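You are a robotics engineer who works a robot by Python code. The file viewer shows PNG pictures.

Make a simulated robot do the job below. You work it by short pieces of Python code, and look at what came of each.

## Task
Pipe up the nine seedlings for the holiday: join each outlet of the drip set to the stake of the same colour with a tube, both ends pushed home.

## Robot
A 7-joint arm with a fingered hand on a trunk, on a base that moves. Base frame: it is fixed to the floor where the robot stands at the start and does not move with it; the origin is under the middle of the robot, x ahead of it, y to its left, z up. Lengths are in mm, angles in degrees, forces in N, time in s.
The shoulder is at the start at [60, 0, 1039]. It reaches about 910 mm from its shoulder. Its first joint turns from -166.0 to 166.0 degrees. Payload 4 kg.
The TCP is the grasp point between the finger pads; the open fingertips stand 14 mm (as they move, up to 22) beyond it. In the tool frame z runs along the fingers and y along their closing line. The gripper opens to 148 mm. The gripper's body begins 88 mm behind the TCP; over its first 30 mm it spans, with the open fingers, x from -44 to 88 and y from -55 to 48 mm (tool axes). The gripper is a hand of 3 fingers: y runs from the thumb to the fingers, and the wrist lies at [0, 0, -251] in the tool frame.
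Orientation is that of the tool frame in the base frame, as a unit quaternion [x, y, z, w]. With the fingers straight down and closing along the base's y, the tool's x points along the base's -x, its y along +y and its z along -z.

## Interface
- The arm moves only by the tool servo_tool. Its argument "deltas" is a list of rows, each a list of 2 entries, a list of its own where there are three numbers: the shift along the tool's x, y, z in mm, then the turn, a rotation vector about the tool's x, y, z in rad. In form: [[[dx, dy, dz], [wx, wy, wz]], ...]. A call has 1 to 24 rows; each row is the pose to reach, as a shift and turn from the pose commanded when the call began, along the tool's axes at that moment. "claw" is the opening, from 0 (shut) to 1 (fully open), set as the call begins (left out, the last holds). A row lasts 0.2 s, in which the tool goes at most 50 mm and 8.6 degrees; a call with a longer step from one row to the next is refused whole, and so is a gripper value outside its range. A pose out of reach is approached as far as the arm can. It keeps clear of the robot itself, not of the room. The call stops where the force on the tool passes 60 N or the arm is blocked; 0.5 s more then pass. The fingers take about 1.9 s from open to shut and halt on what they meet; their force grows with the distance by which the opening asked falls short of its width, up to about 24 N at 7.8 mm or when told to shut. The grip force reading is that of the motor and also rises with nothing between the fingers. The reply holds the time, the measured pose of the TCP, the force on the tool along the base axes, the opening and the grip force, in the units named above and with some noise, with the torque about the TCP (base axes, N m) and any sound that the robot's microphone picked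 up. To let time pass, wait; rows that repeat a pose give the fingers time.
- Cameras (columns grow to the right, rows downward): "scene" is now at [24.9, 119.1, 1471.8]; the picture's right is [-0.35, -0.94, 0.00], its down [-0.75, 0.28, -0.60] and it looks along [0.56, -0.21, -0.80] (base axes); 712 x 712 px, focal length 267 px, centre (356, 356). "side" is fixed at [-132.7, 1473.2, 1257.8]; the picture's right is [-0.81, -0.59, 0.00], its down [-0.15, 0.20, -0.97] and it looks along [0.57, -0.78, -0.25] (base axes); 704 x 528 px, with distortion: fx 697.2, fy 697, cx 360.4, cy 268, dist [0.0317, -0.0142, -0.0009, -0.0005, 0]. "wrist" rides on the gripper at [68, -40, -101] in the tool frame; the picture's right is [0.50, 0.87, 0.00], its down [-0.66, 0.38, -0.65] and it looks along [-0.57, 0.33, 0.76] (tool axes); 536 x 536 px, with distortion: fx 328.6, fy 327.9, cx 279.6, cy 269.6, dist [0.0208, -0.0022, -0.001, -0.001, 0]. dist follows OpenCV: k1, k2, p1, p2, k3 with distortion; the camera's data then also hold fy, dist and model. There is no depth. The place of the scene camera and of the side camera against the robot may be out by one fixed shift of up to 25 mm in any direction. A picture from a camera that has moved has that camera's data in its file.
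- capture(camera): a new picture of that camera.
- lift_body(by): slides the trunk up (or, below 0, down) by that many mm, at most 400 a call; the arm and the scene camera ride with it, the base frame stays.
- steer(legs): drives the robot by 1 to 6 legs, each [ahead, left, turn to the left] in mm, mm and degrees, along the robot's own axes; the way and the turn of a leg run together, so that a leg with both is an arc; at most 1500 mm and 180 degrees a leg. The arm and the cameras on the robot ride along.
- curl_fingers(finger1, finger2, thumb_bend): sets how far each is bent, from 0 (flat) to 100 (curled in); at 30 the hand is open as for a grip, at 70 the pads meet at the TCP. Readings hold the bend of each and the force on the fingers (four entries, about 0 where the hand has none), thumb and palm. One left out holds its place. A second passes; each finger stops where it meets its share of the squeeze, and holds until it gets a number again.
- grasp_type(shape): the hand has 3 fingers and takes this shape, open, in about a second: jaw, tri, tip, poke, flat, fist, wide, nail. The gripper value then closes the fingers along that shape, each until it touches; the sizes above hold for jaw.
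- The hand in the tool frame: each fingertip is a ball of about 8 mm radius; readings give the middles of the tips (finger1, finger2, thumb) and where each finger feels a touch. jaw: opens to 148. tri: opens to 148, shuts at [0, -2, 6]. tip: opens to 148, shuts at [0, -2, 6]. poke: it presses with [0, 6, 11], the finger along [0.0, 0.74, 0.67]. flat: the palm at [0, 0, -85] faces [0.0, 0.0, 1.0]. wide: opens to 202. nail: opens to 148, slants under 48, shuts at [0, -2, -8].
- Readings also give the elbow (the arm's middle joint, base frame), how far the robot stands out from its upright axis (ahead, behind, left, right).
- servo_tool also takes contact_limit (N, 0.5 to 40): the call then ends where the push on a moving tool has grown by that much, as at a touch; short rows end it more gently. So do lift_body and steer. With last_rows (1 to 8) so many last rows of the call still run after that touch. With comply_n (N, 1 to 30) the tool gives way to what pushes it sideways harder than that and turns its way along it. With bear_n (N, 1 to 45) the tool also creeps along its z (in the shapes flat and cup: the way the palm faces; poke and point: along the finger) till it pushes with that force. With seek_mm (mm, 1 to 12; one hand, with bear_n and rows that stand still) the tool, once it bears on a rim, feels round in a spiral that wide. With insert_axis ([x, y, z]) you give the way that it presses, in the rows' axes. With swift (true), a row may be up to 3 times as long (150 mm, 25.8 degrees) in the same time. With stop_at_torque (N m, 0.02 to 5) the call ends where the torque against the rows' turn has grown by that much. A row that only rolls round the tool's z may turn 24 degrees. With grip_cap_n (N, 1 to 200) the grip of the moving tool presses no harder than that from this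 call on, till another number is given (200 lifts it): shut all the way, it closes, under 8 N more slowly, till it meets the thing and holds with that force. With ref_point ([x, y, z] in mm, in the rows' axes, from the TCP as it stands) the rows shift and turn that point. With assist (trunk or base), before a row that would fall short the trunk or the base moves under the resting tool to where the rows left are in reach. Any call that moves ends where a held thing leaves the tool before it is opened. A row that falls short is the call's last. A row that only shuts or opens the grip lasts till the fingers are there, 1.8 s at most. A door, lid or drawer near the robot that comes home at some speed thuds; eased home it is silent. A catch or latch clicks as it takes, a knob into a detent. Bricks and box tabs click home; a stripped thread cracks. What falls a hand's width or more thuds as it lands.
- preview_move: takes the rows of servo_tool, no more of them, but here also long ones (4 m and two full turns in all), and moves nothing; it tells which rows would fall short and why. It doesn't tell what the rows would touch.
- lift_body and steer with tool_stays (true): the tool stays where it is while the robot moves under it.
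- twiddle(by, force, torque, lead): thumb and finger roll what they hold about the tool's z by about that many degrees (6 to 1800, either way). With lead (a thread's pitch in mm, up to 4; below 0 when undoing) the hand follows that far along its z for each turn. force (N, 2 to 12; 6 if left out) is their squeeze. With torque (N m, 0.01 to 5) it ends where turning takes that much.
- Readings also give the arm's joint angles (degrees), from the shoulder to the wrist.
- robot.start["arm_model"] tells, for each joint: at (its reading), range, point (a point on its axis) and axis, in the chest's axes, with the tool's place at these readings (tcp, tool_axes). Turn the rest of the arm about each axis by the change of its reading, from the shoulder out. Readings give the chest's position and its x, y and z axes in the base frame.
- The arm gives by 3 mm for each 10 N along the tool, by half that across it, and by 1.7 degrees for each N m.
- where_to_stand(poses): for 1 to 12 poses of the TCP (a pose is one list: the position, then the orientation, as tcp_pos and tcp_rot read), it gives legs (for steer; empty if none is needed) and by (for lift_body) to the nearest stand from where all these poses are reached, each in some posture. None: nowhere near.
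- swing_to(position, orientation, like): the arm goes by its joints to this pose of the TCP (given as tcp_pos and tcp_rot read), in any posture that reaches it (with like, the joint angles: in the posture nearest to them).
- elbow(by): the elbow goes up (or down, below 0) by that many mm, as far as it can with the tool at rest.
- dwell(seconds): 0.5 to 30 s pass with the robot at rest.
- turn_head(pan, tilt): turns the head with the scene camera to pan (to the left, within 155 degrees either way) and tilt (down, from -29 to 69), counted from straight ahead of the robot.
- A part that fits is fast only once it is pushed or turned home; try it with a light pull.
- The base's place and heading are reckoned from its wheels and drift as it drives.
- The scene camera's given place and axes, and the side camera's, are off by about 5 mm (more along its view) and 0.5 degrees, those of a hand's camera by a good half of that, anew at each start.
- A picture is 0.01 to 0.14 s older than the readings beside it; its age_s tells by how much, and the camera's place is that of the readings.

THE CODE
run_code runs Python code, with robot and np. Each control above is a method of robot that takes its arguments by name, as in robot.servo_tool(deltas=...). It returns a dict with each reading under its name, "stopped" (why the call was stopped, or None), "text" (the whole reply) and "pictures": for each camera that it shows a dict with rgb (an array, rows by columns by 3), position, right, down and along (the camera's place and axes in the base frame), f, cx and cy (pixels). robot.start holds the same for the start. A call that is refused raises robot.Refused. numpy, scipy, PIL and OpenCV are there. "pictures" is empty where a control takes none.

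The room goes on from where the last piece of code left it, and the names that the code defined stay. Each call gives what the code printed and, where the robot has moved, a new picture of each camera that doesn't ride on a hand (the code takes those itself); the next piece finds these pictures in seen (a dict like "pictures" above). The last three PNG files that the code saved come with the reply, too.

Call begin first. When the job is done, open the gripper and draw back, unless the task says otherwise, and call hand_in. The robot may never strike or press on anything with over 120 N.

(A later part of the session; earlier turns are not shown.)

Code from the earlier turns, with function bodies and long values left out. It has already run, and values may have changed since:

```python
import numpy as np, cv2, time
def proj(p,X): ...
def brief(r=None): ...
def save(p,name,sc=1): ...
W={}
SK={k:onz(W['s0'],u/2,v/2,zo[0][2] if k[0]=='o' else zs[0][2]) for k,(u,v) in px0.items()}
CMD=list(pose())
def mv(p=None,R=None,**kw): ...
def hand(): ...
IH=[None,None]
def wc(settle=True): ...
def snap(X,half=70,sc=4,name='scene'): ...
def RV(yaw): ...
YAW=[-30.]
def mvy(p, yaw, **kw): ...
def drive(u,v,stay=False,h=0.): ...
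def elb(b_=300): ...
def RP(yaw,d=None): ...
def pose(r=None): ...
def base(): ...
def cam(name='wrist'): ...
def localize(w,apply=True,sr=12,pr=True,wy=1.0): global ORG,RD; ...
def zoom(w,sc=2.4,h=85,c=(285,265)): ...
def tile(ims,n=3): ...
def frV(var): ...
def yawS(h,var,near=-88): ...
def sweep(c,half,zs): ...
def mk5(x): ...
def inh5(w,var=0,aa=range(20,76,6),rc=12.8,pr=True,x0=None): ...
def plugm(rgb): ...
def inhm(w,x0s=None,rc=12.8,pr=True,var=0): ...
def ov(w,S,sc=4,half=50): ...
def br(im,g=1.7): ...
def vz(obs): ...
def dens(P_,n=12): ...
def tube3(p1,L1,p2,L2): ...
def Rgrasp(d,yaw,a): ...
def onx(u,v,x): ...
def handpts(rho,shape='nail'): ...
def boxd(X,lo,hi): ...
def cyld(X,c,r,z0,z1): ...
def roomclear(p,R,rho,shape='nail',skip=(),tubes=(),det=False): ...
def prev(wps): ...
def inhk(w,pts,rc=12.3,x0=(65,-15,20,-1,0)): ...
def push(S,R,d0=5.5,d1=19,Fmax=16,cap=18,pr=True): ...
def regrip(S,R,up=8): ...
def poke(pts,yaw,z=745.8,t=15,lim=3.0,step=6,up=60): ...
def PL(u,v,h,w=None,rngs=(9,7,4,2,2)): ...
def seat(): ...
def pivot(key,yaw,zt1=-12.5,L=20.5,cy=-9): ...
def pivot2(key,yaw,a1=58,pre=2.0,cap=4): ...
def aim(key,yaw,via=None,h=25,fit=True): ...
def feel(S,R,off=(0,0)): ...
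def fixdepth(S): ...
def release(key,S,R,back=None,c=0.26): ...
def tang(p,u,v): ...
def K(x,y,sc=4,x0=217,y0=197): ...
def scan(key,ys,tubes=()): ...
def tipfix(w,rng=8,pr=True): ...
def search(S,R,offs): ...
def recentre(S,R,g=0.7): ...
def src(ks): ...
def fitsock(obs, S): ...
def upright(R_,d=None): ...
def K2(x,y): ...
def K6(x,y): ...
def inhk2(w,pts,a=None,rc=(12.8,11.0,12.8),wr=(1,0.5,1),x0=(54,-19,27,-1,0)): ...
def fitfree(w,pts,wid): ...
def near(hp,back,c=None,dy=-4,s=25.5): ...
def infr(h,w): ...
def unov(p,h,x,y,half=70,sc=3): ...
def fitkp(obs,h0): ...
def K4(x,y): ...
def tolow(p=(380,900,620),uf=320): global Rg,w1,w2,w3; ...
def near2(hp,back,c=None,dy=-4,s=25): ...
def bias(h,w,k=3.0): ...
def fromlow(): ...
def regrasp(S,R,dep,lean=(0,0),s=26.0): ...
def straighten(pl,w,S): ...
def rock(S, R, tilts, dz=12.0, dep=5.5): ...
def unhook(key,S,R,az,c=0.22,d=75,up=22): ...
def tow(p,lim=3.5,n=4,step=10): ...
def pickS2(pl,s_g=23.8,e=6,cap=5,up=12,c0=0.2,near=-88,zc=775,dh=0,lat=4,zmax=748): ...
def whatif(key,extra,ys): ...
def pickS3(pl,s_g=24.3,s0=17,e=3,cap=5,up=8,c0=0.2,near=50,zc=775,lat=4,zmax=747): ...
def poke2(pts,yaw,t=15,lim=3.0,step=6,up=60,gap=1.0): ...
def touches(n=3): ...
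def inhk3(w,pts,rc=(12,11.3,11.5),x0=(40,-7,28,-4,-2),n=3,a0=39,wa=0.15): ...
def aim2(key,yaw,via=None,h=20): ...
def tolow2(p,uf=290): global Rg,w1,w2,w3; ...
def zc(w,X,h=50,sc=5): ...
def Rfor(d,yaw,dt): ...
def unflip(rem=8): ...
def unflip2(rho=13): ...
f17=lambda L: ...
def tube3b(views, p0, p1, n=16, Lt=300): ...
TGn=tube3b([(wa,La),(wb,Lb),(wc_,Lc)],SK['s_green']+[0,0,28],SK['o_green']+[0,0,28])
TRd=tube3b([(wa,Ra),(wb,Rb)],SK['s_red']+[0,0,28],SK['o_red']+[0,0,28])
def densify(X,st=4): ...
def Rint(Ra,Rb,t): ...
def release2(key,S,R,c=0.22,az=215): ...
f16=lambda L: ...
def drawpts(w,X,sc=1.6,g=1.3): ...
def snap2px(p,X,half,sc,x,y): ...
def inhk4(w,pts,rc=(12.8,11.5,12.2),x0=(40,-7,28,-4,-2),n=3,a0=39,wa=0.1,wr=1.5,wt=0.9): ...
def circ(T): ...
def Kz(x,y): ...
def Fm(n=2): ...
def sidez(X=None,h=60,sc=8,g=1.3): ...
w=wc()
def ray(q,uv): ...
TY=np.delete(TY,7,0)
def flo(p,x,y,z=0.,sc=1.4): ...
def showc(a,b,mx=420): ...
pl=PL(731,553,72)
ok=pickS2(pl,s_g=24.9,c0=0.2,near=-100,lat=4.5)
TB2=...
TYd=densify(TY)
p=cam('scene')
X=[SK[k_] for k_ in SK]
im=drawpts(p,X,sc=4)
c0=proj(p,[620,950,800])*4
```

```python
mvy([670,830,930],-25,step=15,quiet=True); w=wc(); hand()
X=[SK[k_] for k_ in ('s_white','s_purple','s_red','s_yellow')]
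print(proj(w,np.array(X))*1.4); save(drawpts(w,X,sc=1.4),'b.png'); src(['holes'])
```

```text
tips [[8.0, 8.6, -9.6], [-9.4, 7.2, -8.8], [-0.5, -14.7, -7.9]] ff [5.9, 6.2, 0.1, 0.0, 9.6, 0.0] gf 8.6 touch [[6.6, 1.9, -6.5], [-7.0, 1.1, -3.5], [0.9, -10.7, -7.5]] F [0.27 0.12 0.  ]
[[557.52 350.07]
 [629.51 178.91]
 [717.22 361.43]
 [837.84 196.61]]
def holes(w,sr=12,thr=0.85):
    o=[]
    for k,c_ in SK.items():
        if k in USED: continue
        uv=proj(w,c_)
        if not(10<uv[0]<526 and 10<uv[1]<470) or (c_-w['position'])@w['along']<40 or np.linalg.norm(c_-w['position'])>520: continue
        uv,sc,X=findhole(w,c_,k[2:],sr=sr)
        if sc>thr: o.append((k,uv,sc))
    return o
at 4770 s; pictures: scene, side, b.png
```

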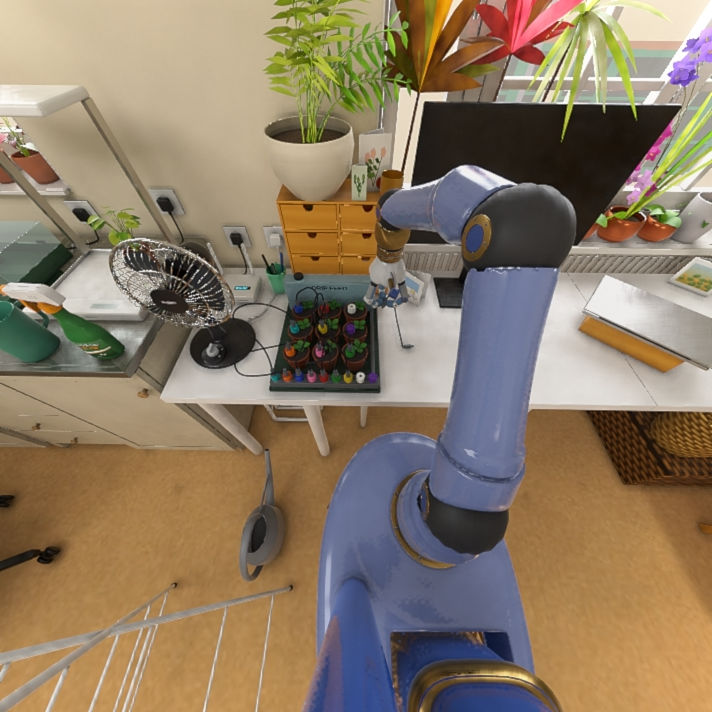

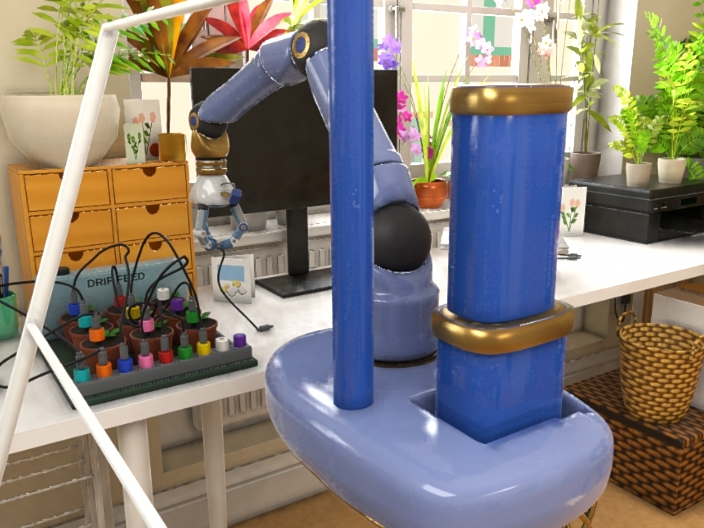

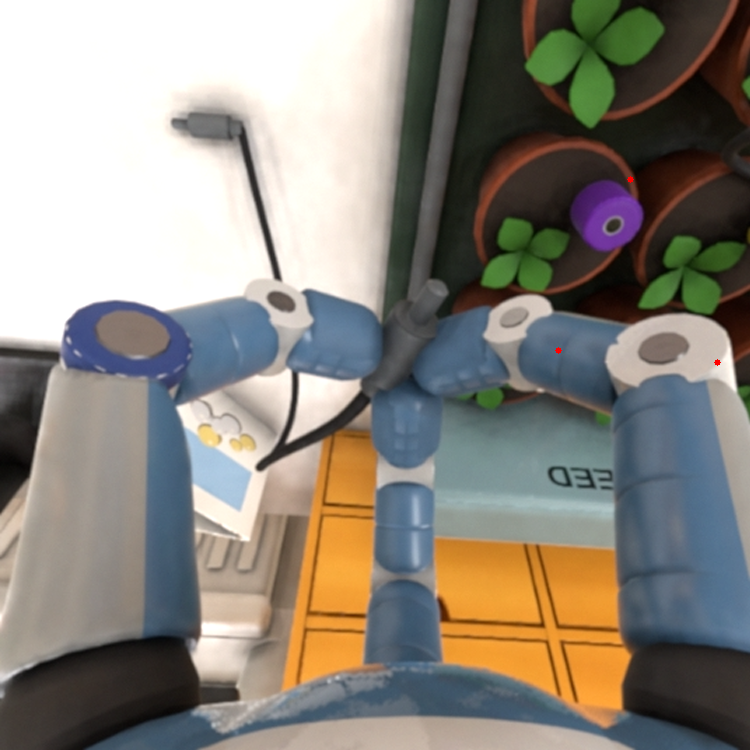

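```python
x=localize(w,sr=40)
print(pose()[0],base())
mvy([705,880,915],-25,step=12,quiet=True); w=wc(); localize(w,sr=20,wy=0.15); hand()
X=[SK[k_] for k_ in ('s_white','s_purple')]
w=wc(); save(drawpts(w,X,sc=1.4),'b.png')
```

```text
loc n 1 shift [18.76  1.1   0.    0.  ] res 0.0
[650.57 830.8  929.57] (array([ 93.98, 759.61]), -0.03979689058819602)
loc n 1 shift [1.16 1.28 0.   0.01] res 0.0
  tips [[8.0, 8.6, -9.6], [-9.4, 7.2, -8.8], [-0.5, -14.7, -7.9]] ff [5.8, 6.3, 0.1, 0.0, 9.5, 0.1] gf 8.6 touch [[7.1, 1.9, -7.9], [-7.1, 0.6, -2.8], [1.7, -9.7, -7.2]] F [-0.64 -0.28 -0.7 ]
at 4777 s; pictures: scene, side, b.png
```

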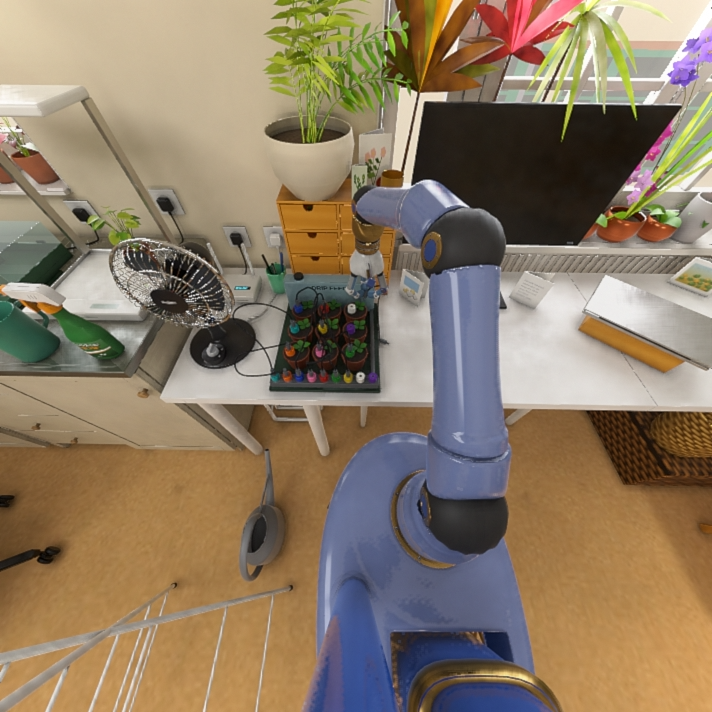

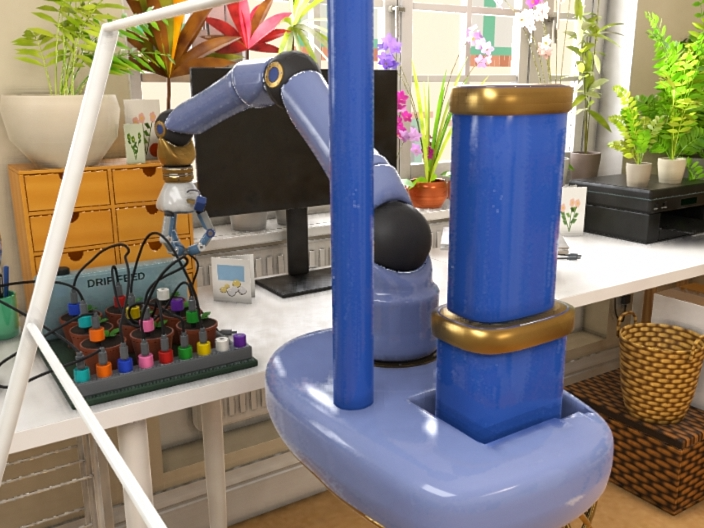

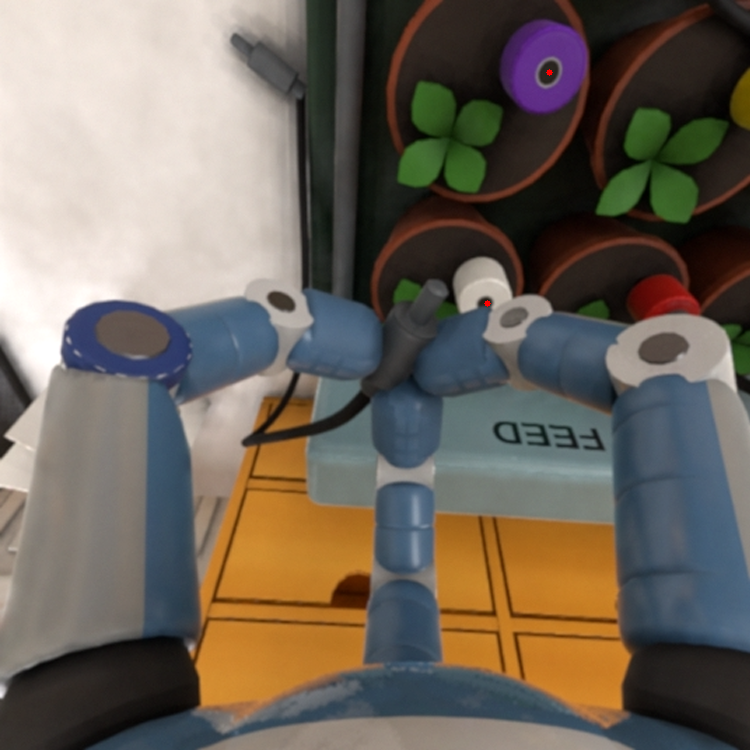

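```python
mvy([712,925,895],-36,step=10,quiet=True)
ok=pivot('s_white',-36,zt1=-16); print(ok)
w=wc(); save(br(zoom(w,4,75,(285,245)),1.8),'b.png'); save(w,'c.png',1.2)
```

```text
no holes
no holes
pivot F [4.9, 3.9, 6.2, 5.5, 3.1, 2.9, -0.1]
  tips [[10.3, 7.7, -7.4], [-8.0, 6.3, -8.9], [-0.7, -13.8, -8.1]] ff [3.1, 2.4, 0.0, 0.0, 4.5, 0.1] gf 2.7 touch [[7.8, 0.7, -6.1], [-5.2, 0.8, -10.4], [1.2, -9.7, -8.3]] F [-0.67  1.02 -0.1 ]
  tips [[8.2, 6.8, -9.5], [-7.7, 6.7, -10.1], [-0.7, -13.8, -8.1]] ff [6.5, 5.7, 0.1, 0.0, 9.5, 0.0] gf 8.9 touch [[5.6, 2.1, -5.3], [-3.5, 1.9, -10.5], [1.2, -10.0, -8.3]] F [ 0.69 -0.57  0.1 ]
inhand tip [24.91 -7.39  5.72] d [ 0.83 -0.1   0.55] x [33.19 -6.84 29.22 -4.37 -2.12] err 31.9 r [12.4 11.5  9.6] s [23.6 37.2 28.2] []
True
at 4794 s; pictures: scene, side, p.png, b.png, c.png
```

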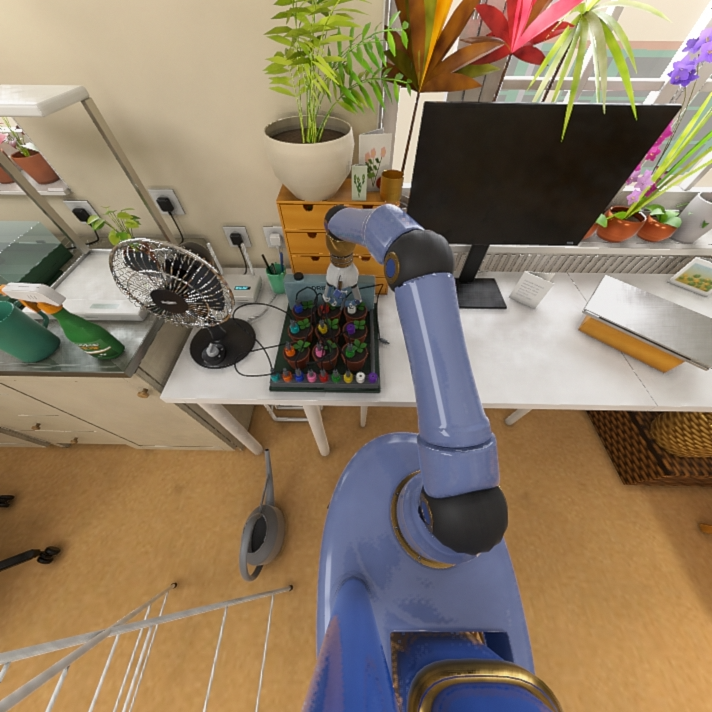

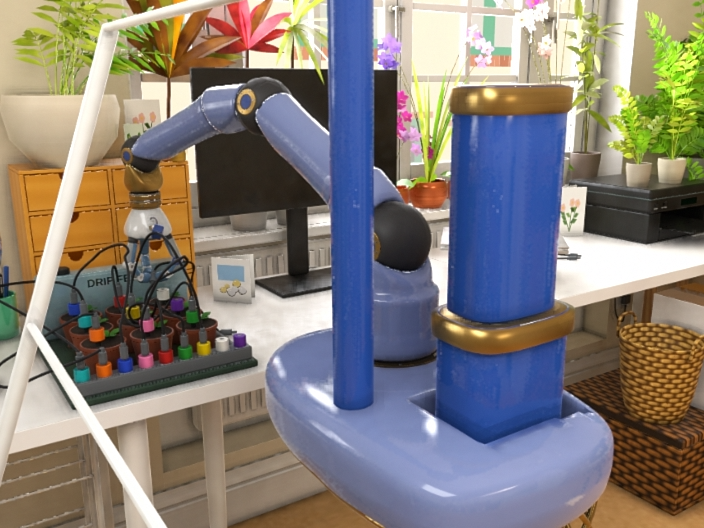

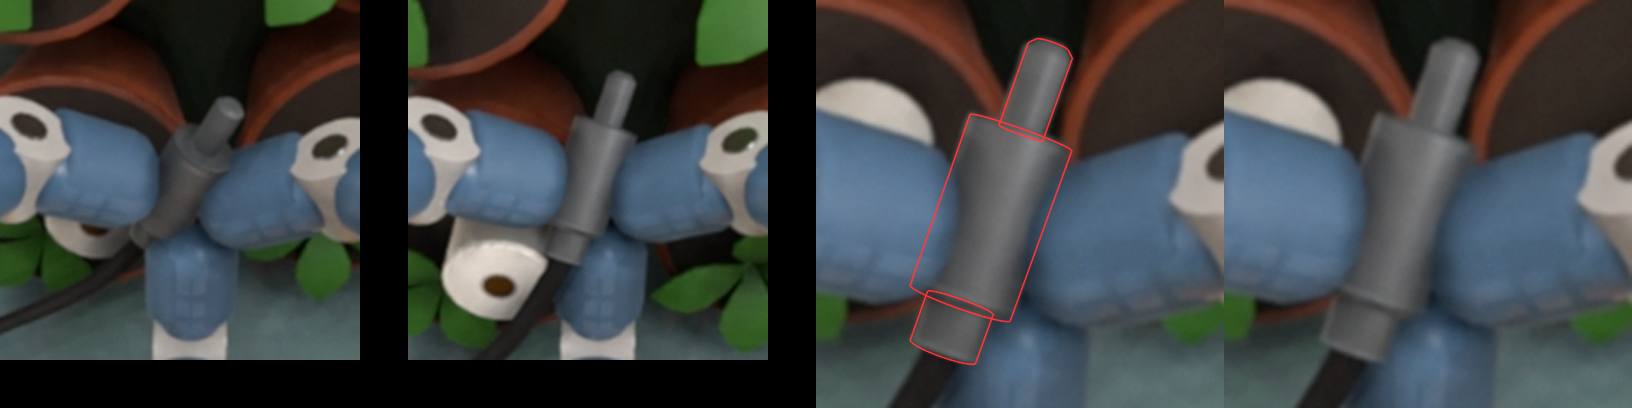

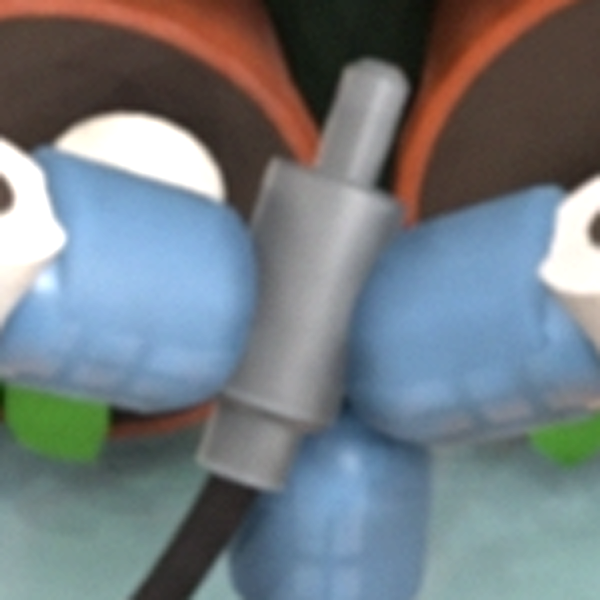

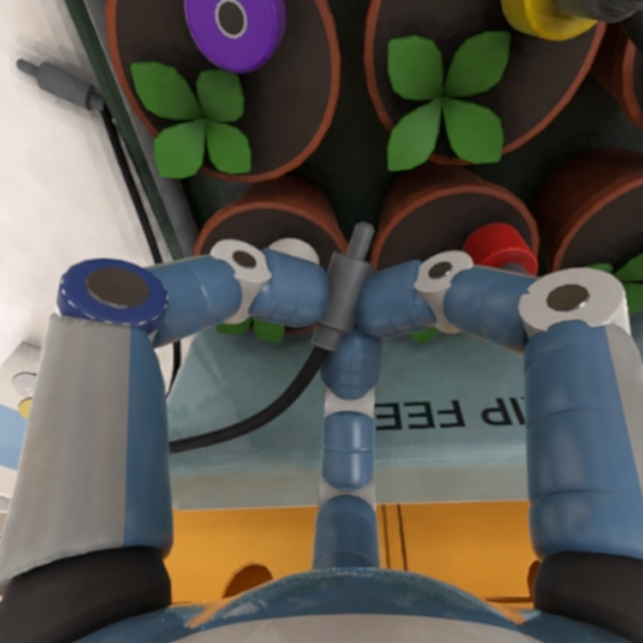

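```python
ims=[]
mvy([700,915,900],-36,step=10,quiet=True); mvy([660,810,905],-36,step=15,quiet=True); ims.append(snap([620,760,800],66,5))
mvy([610,740,890],-20,step=15,quiet=True); ims.append(snap([600,700,800],66,5))
drive(-80,780,stay=True)
mvy([550,750,885],8,step=15,quiet=True); ims.append(snap([560,700,800],110,3,'side')); ims.append(snap([560,700,800],66,5)); hand()
save(tile(ims,2),'a.png'); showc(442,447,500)
```

```text
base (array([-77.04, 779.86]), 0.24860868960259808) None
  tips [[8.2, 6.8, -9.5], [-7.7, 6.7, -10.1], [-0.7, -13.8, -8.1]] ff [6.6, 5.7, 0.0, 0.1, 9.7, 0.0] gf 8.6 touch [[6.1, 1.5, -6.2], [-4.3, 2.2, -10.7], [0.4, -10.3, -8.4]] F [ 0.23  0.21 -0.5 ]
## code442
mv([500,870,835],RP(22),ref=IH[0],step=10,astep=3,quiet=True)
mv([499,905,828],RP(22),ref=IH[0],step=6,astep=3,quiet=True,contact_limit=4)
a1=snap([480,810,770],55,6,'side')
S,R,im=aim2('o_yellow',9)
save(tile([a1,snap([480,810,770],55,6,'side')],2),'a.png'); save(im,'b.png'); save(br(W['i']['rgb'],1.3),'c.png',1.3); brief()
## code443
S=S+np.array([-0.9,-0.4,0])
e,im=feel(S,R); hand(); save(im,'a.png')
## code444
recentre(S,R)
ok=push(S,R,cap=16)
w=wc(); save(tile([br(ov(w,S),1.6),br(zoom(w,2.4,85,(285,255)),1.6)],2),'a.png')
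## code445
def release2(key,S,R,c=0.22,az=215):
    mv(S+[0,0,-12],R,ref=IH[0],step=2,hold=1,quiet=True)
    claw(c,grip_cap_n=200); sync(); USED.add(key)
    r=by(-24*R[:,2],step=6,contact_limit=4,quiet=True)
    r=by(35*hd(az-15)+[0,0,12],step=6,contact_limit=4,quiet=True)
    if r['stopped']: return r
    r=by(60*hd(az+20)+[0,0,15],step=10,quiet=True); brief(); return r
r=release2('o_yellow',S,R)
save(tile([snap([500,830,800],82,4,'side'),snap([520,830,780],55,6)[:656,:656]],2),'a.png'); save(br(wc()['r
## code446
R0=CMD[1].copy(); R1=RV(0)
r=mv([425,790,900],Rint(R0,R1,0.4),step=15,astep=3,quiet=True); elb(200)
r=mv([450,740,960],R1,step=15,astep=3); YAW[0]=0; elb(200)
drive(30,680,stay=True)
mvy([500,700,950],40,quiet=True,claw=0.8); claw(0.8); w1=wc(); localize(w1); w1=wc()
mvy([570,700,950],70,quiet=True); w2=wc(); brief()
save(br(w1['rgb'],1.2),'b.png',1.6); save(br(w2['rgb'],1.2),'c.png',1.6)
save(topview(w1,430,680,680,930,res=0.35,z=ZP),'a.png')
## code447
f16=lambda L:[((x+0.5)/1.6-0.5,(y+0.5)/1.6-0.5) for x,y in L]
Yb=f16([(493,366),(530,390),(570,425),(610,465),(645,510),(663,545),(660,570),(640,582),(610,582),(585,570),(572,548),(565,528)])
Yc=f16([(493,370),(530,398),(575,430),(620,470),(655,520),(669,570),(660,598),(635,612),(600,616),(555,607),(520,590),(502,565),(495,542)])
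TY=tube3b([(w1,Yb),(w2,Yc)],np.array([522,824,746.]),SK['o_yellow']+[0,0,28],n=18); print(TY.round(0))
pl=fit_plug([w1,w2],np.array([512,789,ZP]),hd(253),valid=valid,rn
at 4807 s; pictures: scene, side, a.png
```

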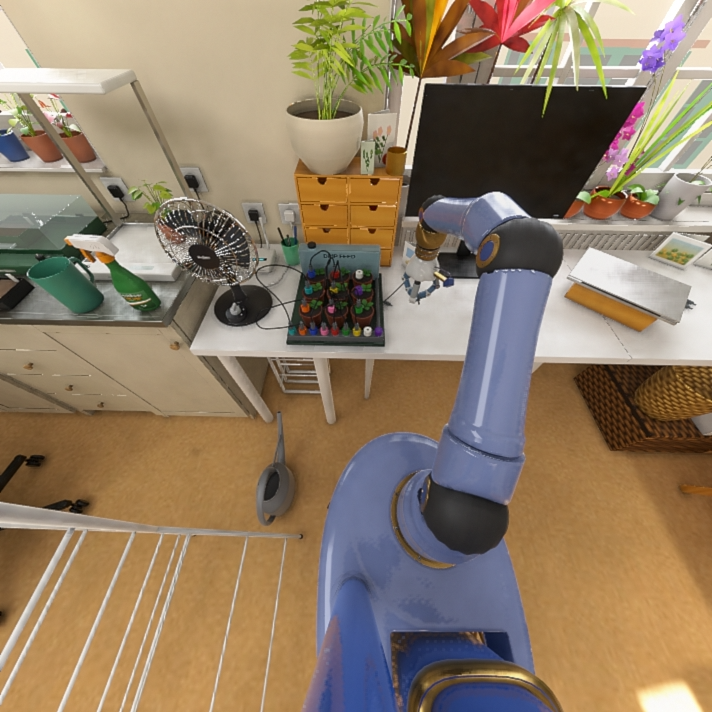

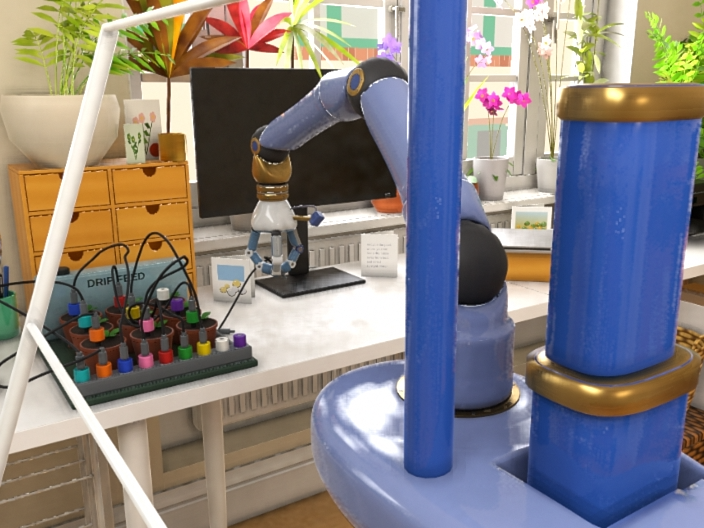

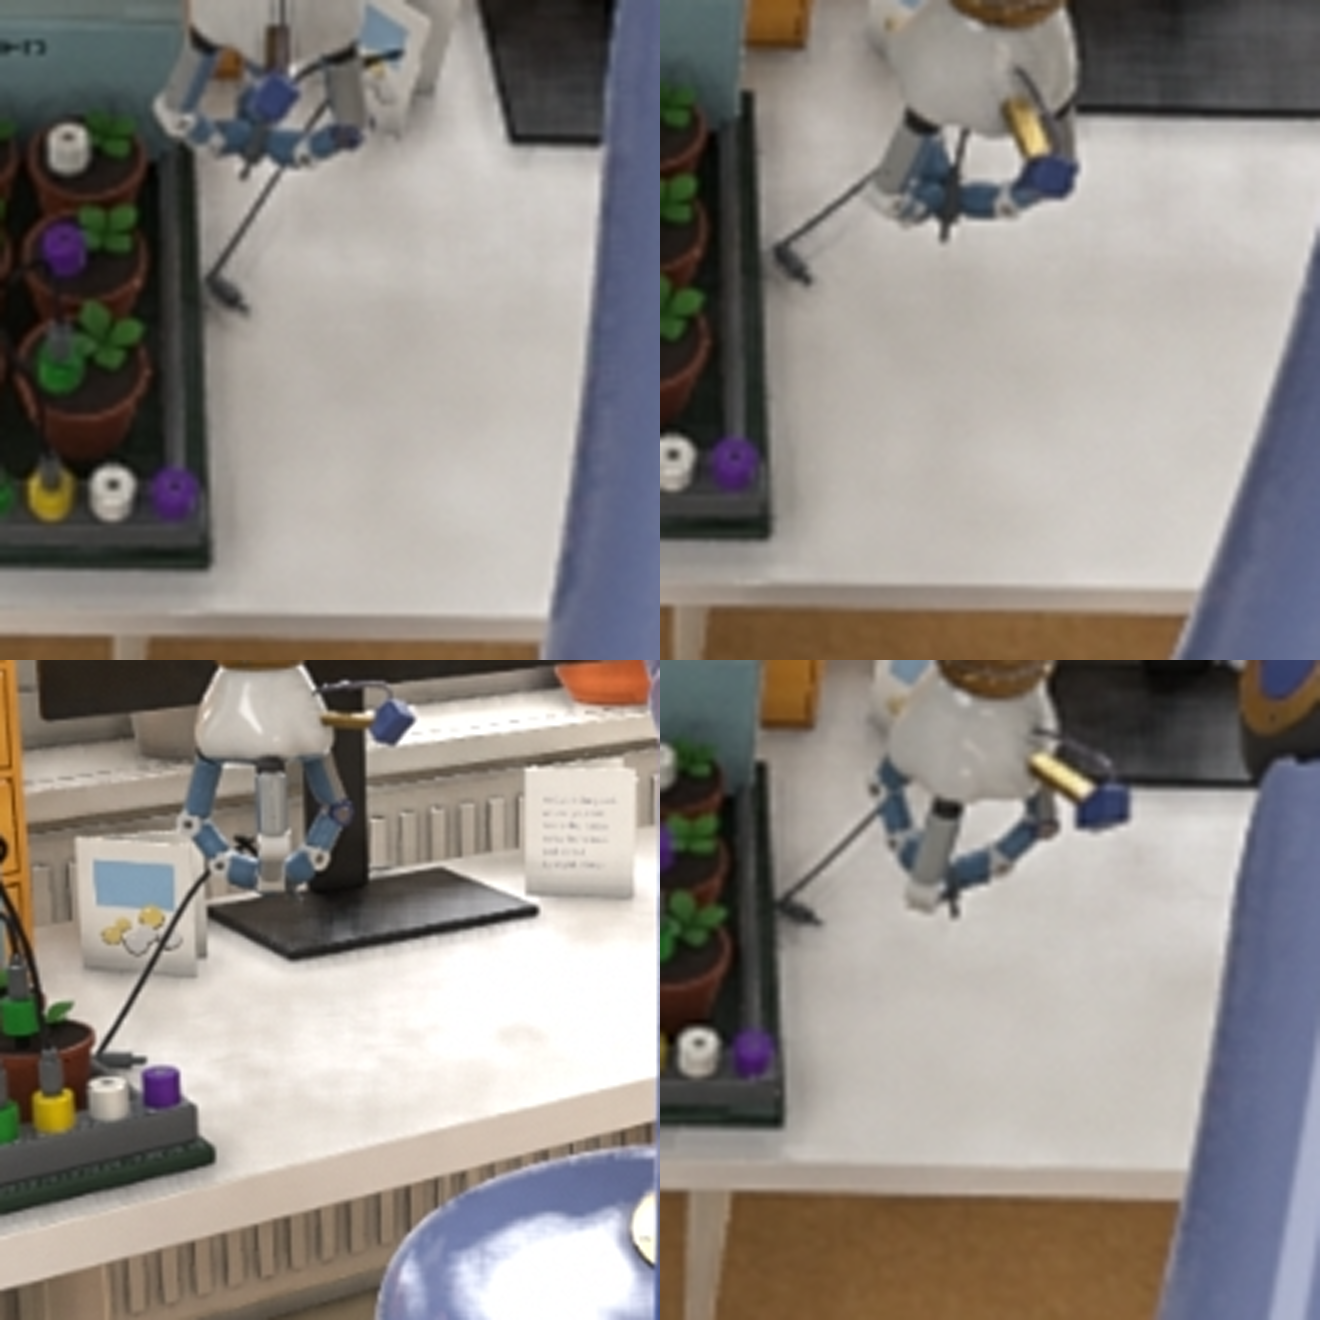

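```python
ims=[]
mvy([540,640,870],0,step=12,quiet=True); ims.append(snap([600,700,800],66,5))
mvy([540,560,870],-5,step=12,quiet=True); ims.append(snap([600,700,800],66,5)); ims.append(snap([600,680,800],110,3,'side')); hand(); brief()
save(tile(ims,3),'a.png')
```

```text
tips [[8.2, 6.8, -9.5], [-7.7, 6.7, -10.1], [-0.7, -13.8, -8.1]] ff [6.5, 5.9, 0.1, 0.1, 9.7, 0.1] gf 8.5 touch [[6.8, 2.3, -6.2], [-4.1, 2.1, -10.6], [1.4, -10.6, -7.8]] F [ 0.36 -0.06 -1.  ]
t 4811.8 pos [540.46 557.84 869.47] F [ 0.36 -0.06 -1.  ] w 8.7 gf 8.5 q [31, 52, 18, 61, -15, 69, -99] stop None
at 4813 s; pictures: scene, side, a.png
```

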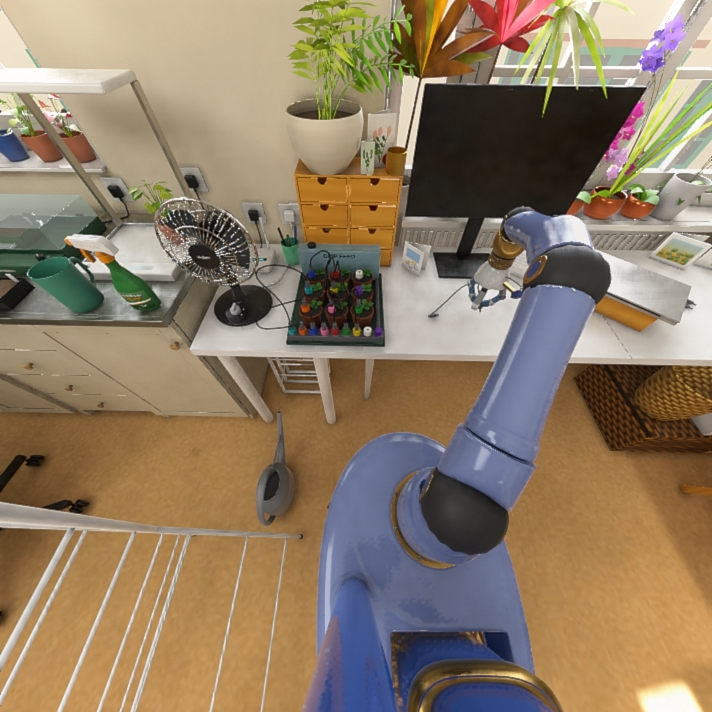

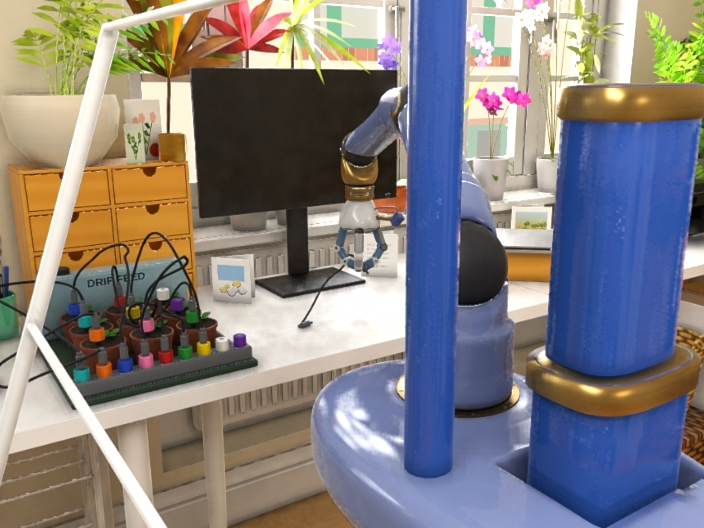

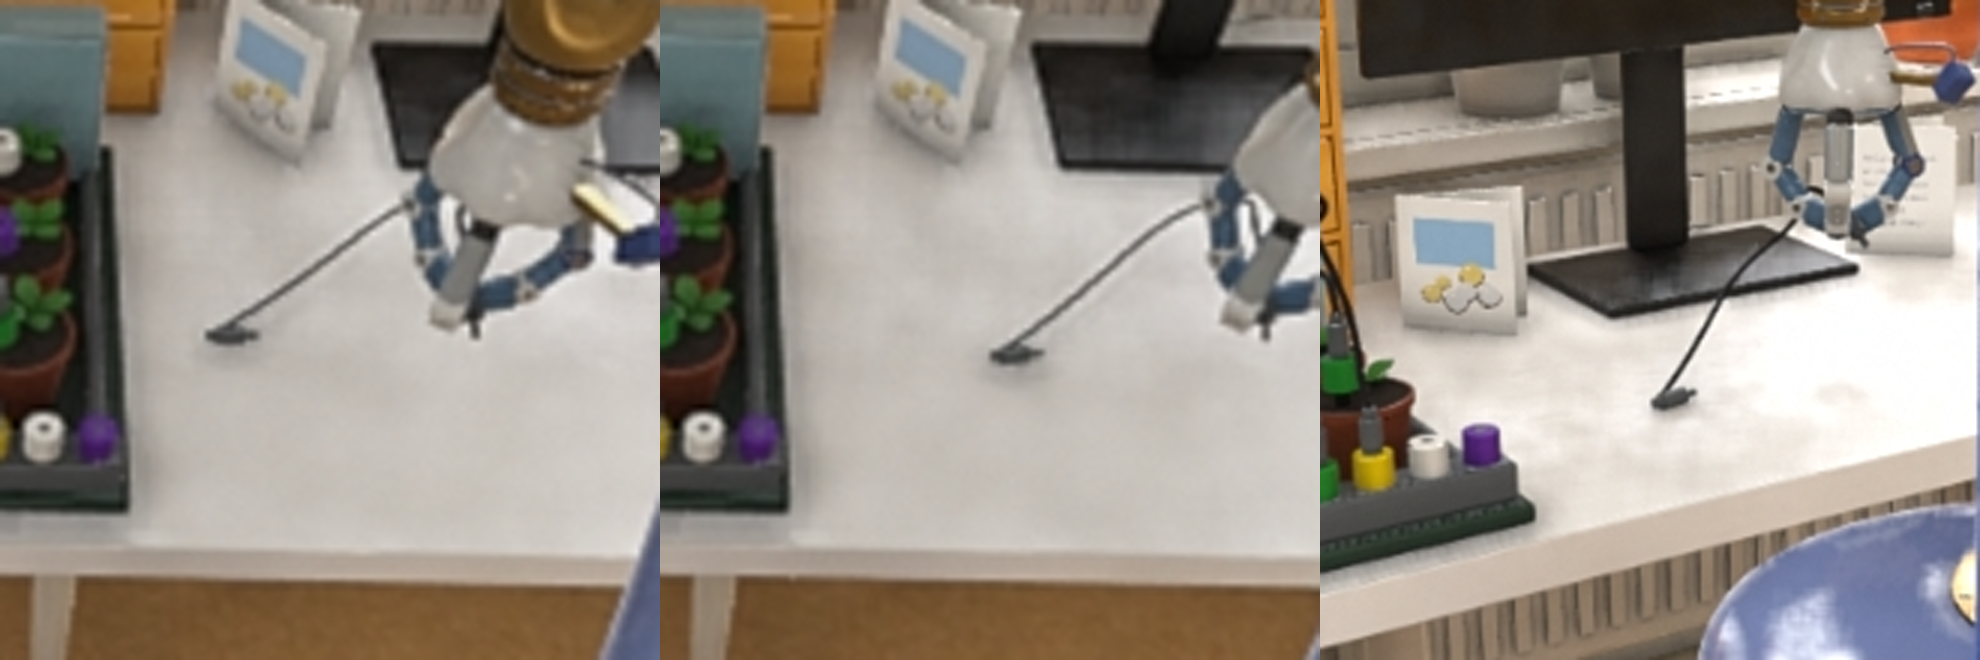

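```python
mvy([550,740,885],8,step=14,quiet=True); elb(200)
R=RP(8); YAW[0]=8
R0=CMD[1].copy()
r=mv([520,780,870],Rint(R0,R,0.5),ref=IH[0],step=12,astep=3); elb(200)
r=mv([495,815,845],R,ref=IH[0],step=12,astep=3); elb(200)
hand(); w=wc()
save(tile([snap([520,760,800],110,3,'side'),snap([540,760,780],66,5)],2),'a.png'); save(br(zoom(w,4,75,(285,245)),1.8),'b.png'); save(br(w['rgb'],1.3),'c.png',1.2)
```

```text
t 4818.0 pos [549.31 738.61 886.27] F [-0.4  -0.83  0.2 ] w 8.7 gf 8.1 q [9, 44, 8, 72, -6, 65, -98] stop None 
t 4820.9 pos [537.76 788.7  888.77] F [-0.02 -0.45 -0.4 ] w 8.6 gf 8.0 q [17, 27, 17, 108, 2, 18, -103] stop None 
t 4821.6 pos [537.62 788.53 888.77] F [ 0.81 -0.85  0.8 ] w 8.6 gf 8.1 q [17, 27, 17, 108, 2, 18, -103] stop None 
t 4824.5 pos [501.86 821.63 868.97] F [-0.05  0.85 -0.8 ] w 8.6 gf 8.1 q [38, 34, 40, 136, -4, -36, -107] stop None 
t 4825.9 pos [501.85 821.41 868.97] F [-0.39  1.14 -0.1 ] w 8.6 gf 8.6 q [24, 30, 24, 136, -13, -38, -93] stop None 
  tips [[8.2, 6.8, -9.5], [-7.7, 6.7, -10.1], [-0.7, -13.8, -8.1]] ff [7.1, 5.8, 0.1, 0.1, 9.9, 0.1] gf 8.6 touch [[4.9, 1.8, -6.5], [-3.8, 2.6, -9.9], [0.2, -9.9, -8.4]] F [-0.39  1.14 -0.1 ]
at 4829 s; pictures: scene, side, a.png, b.png, c.png
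```

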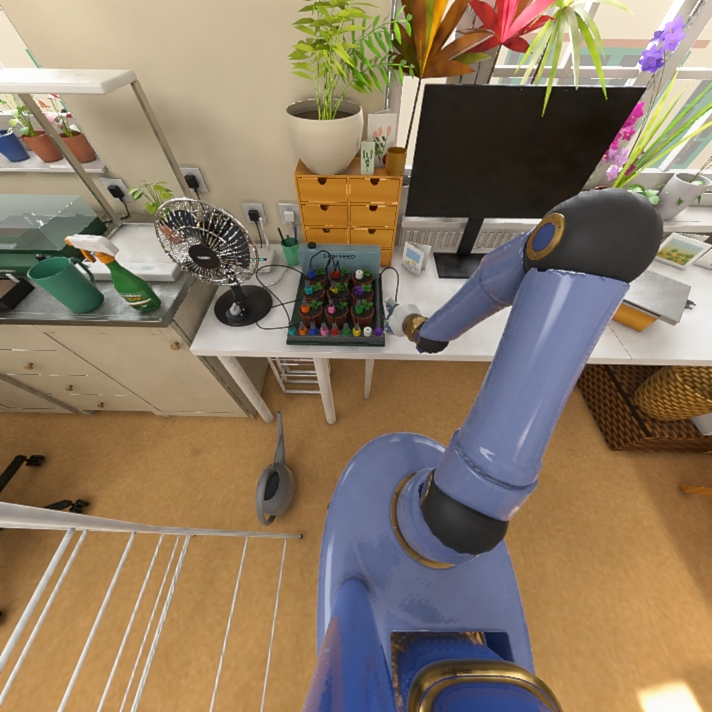

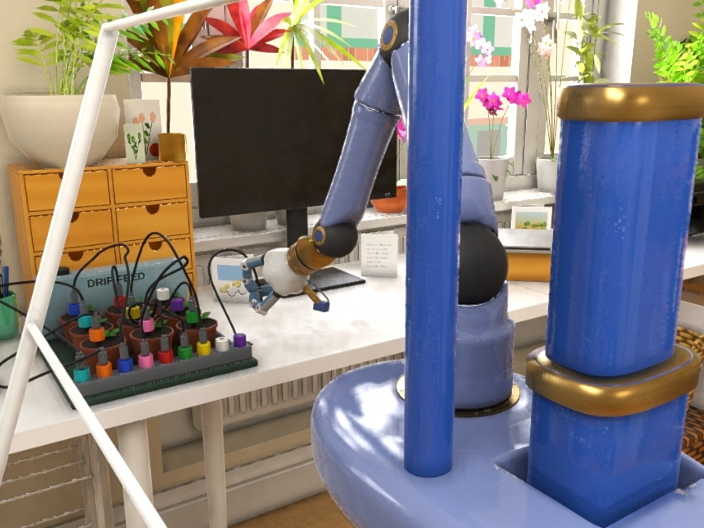

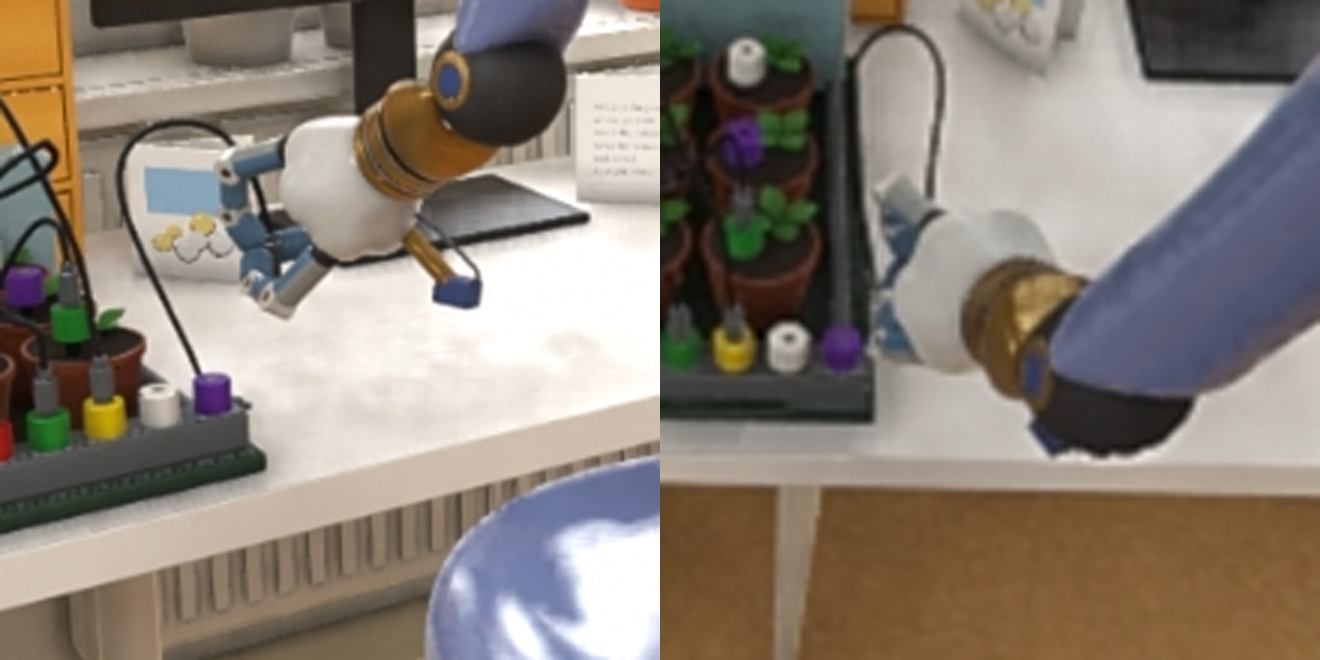

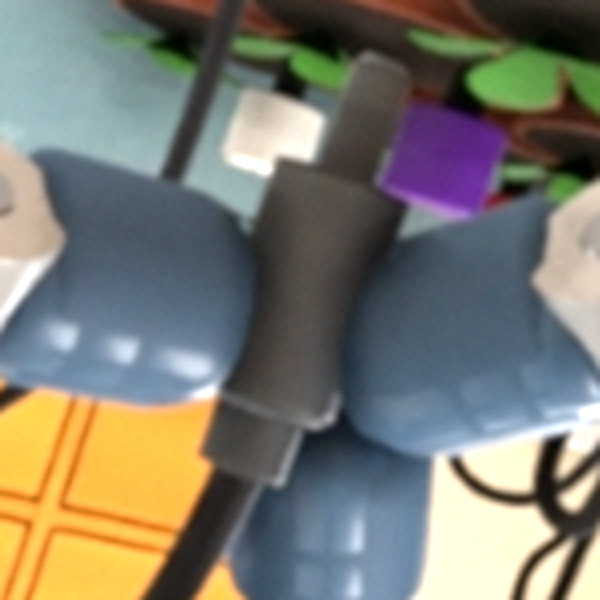

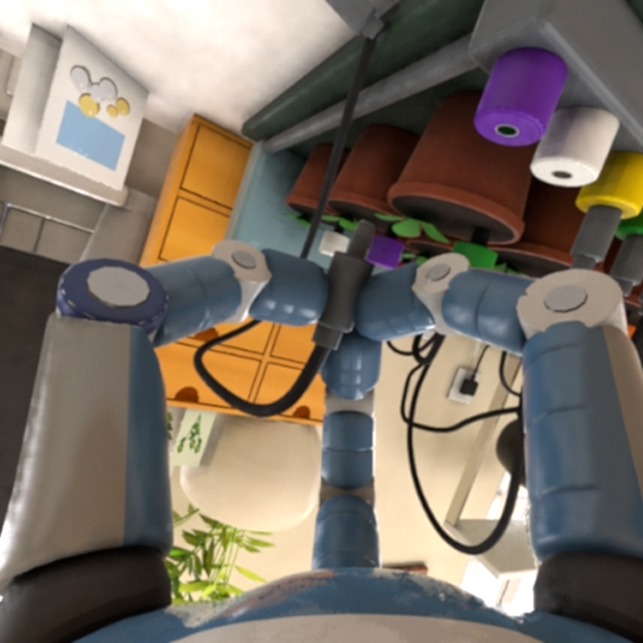

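```python
im=inhk4(w,[(0.5,K4(385,60)),(10.8,K4(343,182)),(32.3,K4(277,404)),(38.6,K4(244,468))],x0=(33,-7,29,-4,-2),a0=33); save(im,'b.png')
localize(w)
scan('o_white',[-5,0,5,10,15,20,30],tubes=[TYd,TGn,TRd])
```

```text
inhand tip [25.17 -7.17  7.06] d [ 0.81 -0.11  0.57] x [34.72 -7.91 30.16 -3.64 -1.97] res [-0.4  1.2  0.9 -1.4 -1.5 -0.1  1.3  0.3 -1.4 -1.1 -2.9  1.7  0.5  0.3  0.2] s [24.8 38.1 28.9] r [11.9 10.7 10.3] dist 120.8
loc n 2 shift [ 0.83  4.04  0.11 -0.16] res 0.19
[(-5, 1.0, 'o_yellow', 4, -1.8), (0, 3.2, 'o_yellow', 4, -0.0), (5, 5.1, 'o_yellow', 3, 1.8), (10, 4.1, 'plugo_yellow', 17, 3.8), (15, 2.8, 'plugo_yellow', 17, 2.5), (20, 1.7, 'plugo_yellow', 17, 0.8), (30, 0.4, 'plugo_yellow', 17, -1.9)]
at 4836 s; pictures: scene, side, b.png
```

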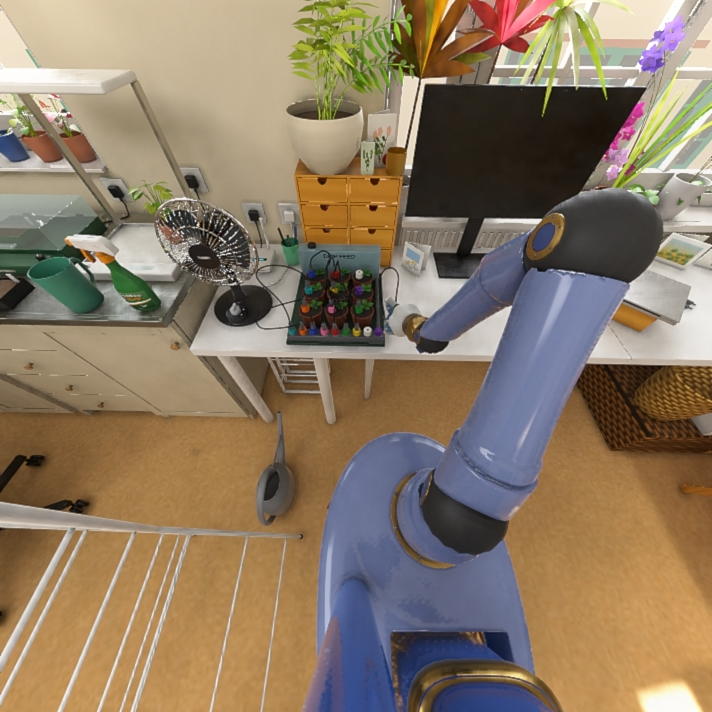

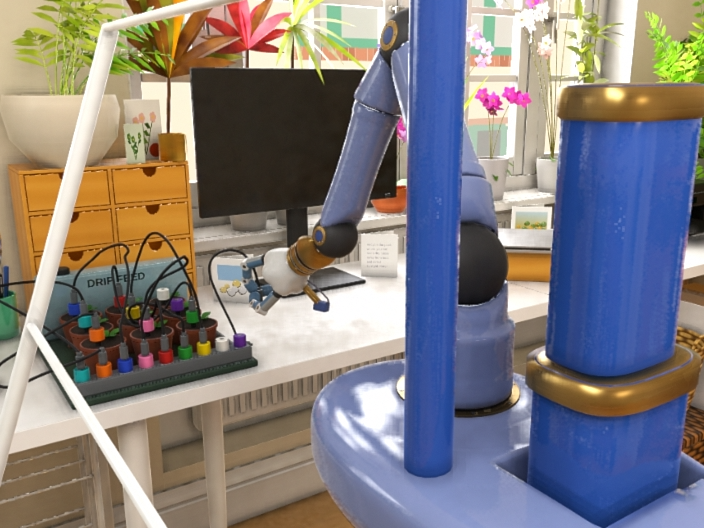

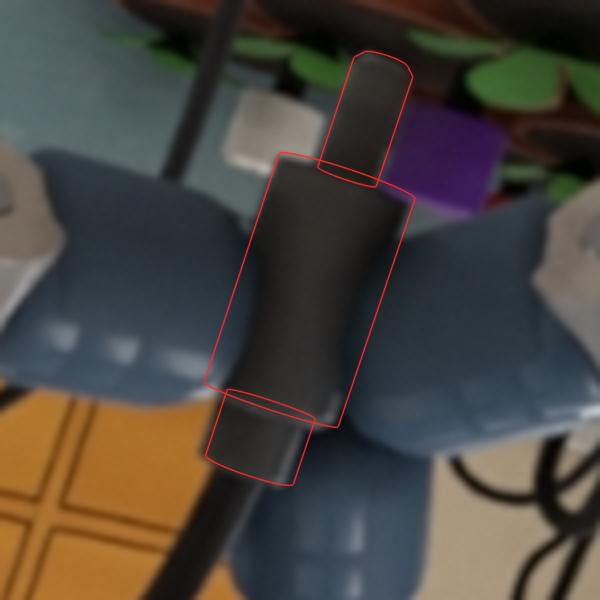

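```python
drive(-100,770,stay=True)
mv([497,855,835],RP(12),ref=IH[0],step=8,astep=3,quiet=True,contact_limit=4); localize(wc())
mv([498,880,826],RP(10),ref=IH[0],step=6,astep=3,quiet=True,contact_limit=4)
a1=snap([500,830,800],66,5,'side')
S,R,im=aim2('o_white',8)
save(tile([a1,snap([500,830,800],66,5,'side')],2),'a.png'); save(im,'b.png'); save(br(W['i']['rgb'],1.3),'c.png',1.3); brief()
```

```text
base (array([-99.9 , 772.46]), 0.7126938283963149) None
loc n 2 shift [ 0.69 -1.02  0.1  -0.2 ] res 0.18
clear (4.6, 'plugo_yellow', 17)
loc n 2 shift [-0.27 -0.    0.02 -0.06] res 0.07
loc n 2 shift [ 0.49 -0.44  0.09 -0.03] res 0.08
  tips [[6.6, 6.1, -9.5], [-7.6, 6.1, -10.2], [-0.7, -13.8, -8.1]] ff [7.2, 5.6, 0.0, 0.0, 9.5, 0.0] gf 8.3 touch [[5.8, 2.1, -8.1], [-3.3, 2.2, -9.4], [0.7, -10.1, -7.7]] F [-1.07  0.18  0.3 ]
t 4852.6 pos [507.3  894.61 823.73] F [-1.07  0.18  0.3 ] w 8.5 gf 8.3 q [7, 40, 20, 127, 2, -40, -98] stop None
at 4853 s; pictures: scene, side, a.png, b.png, c.png
```

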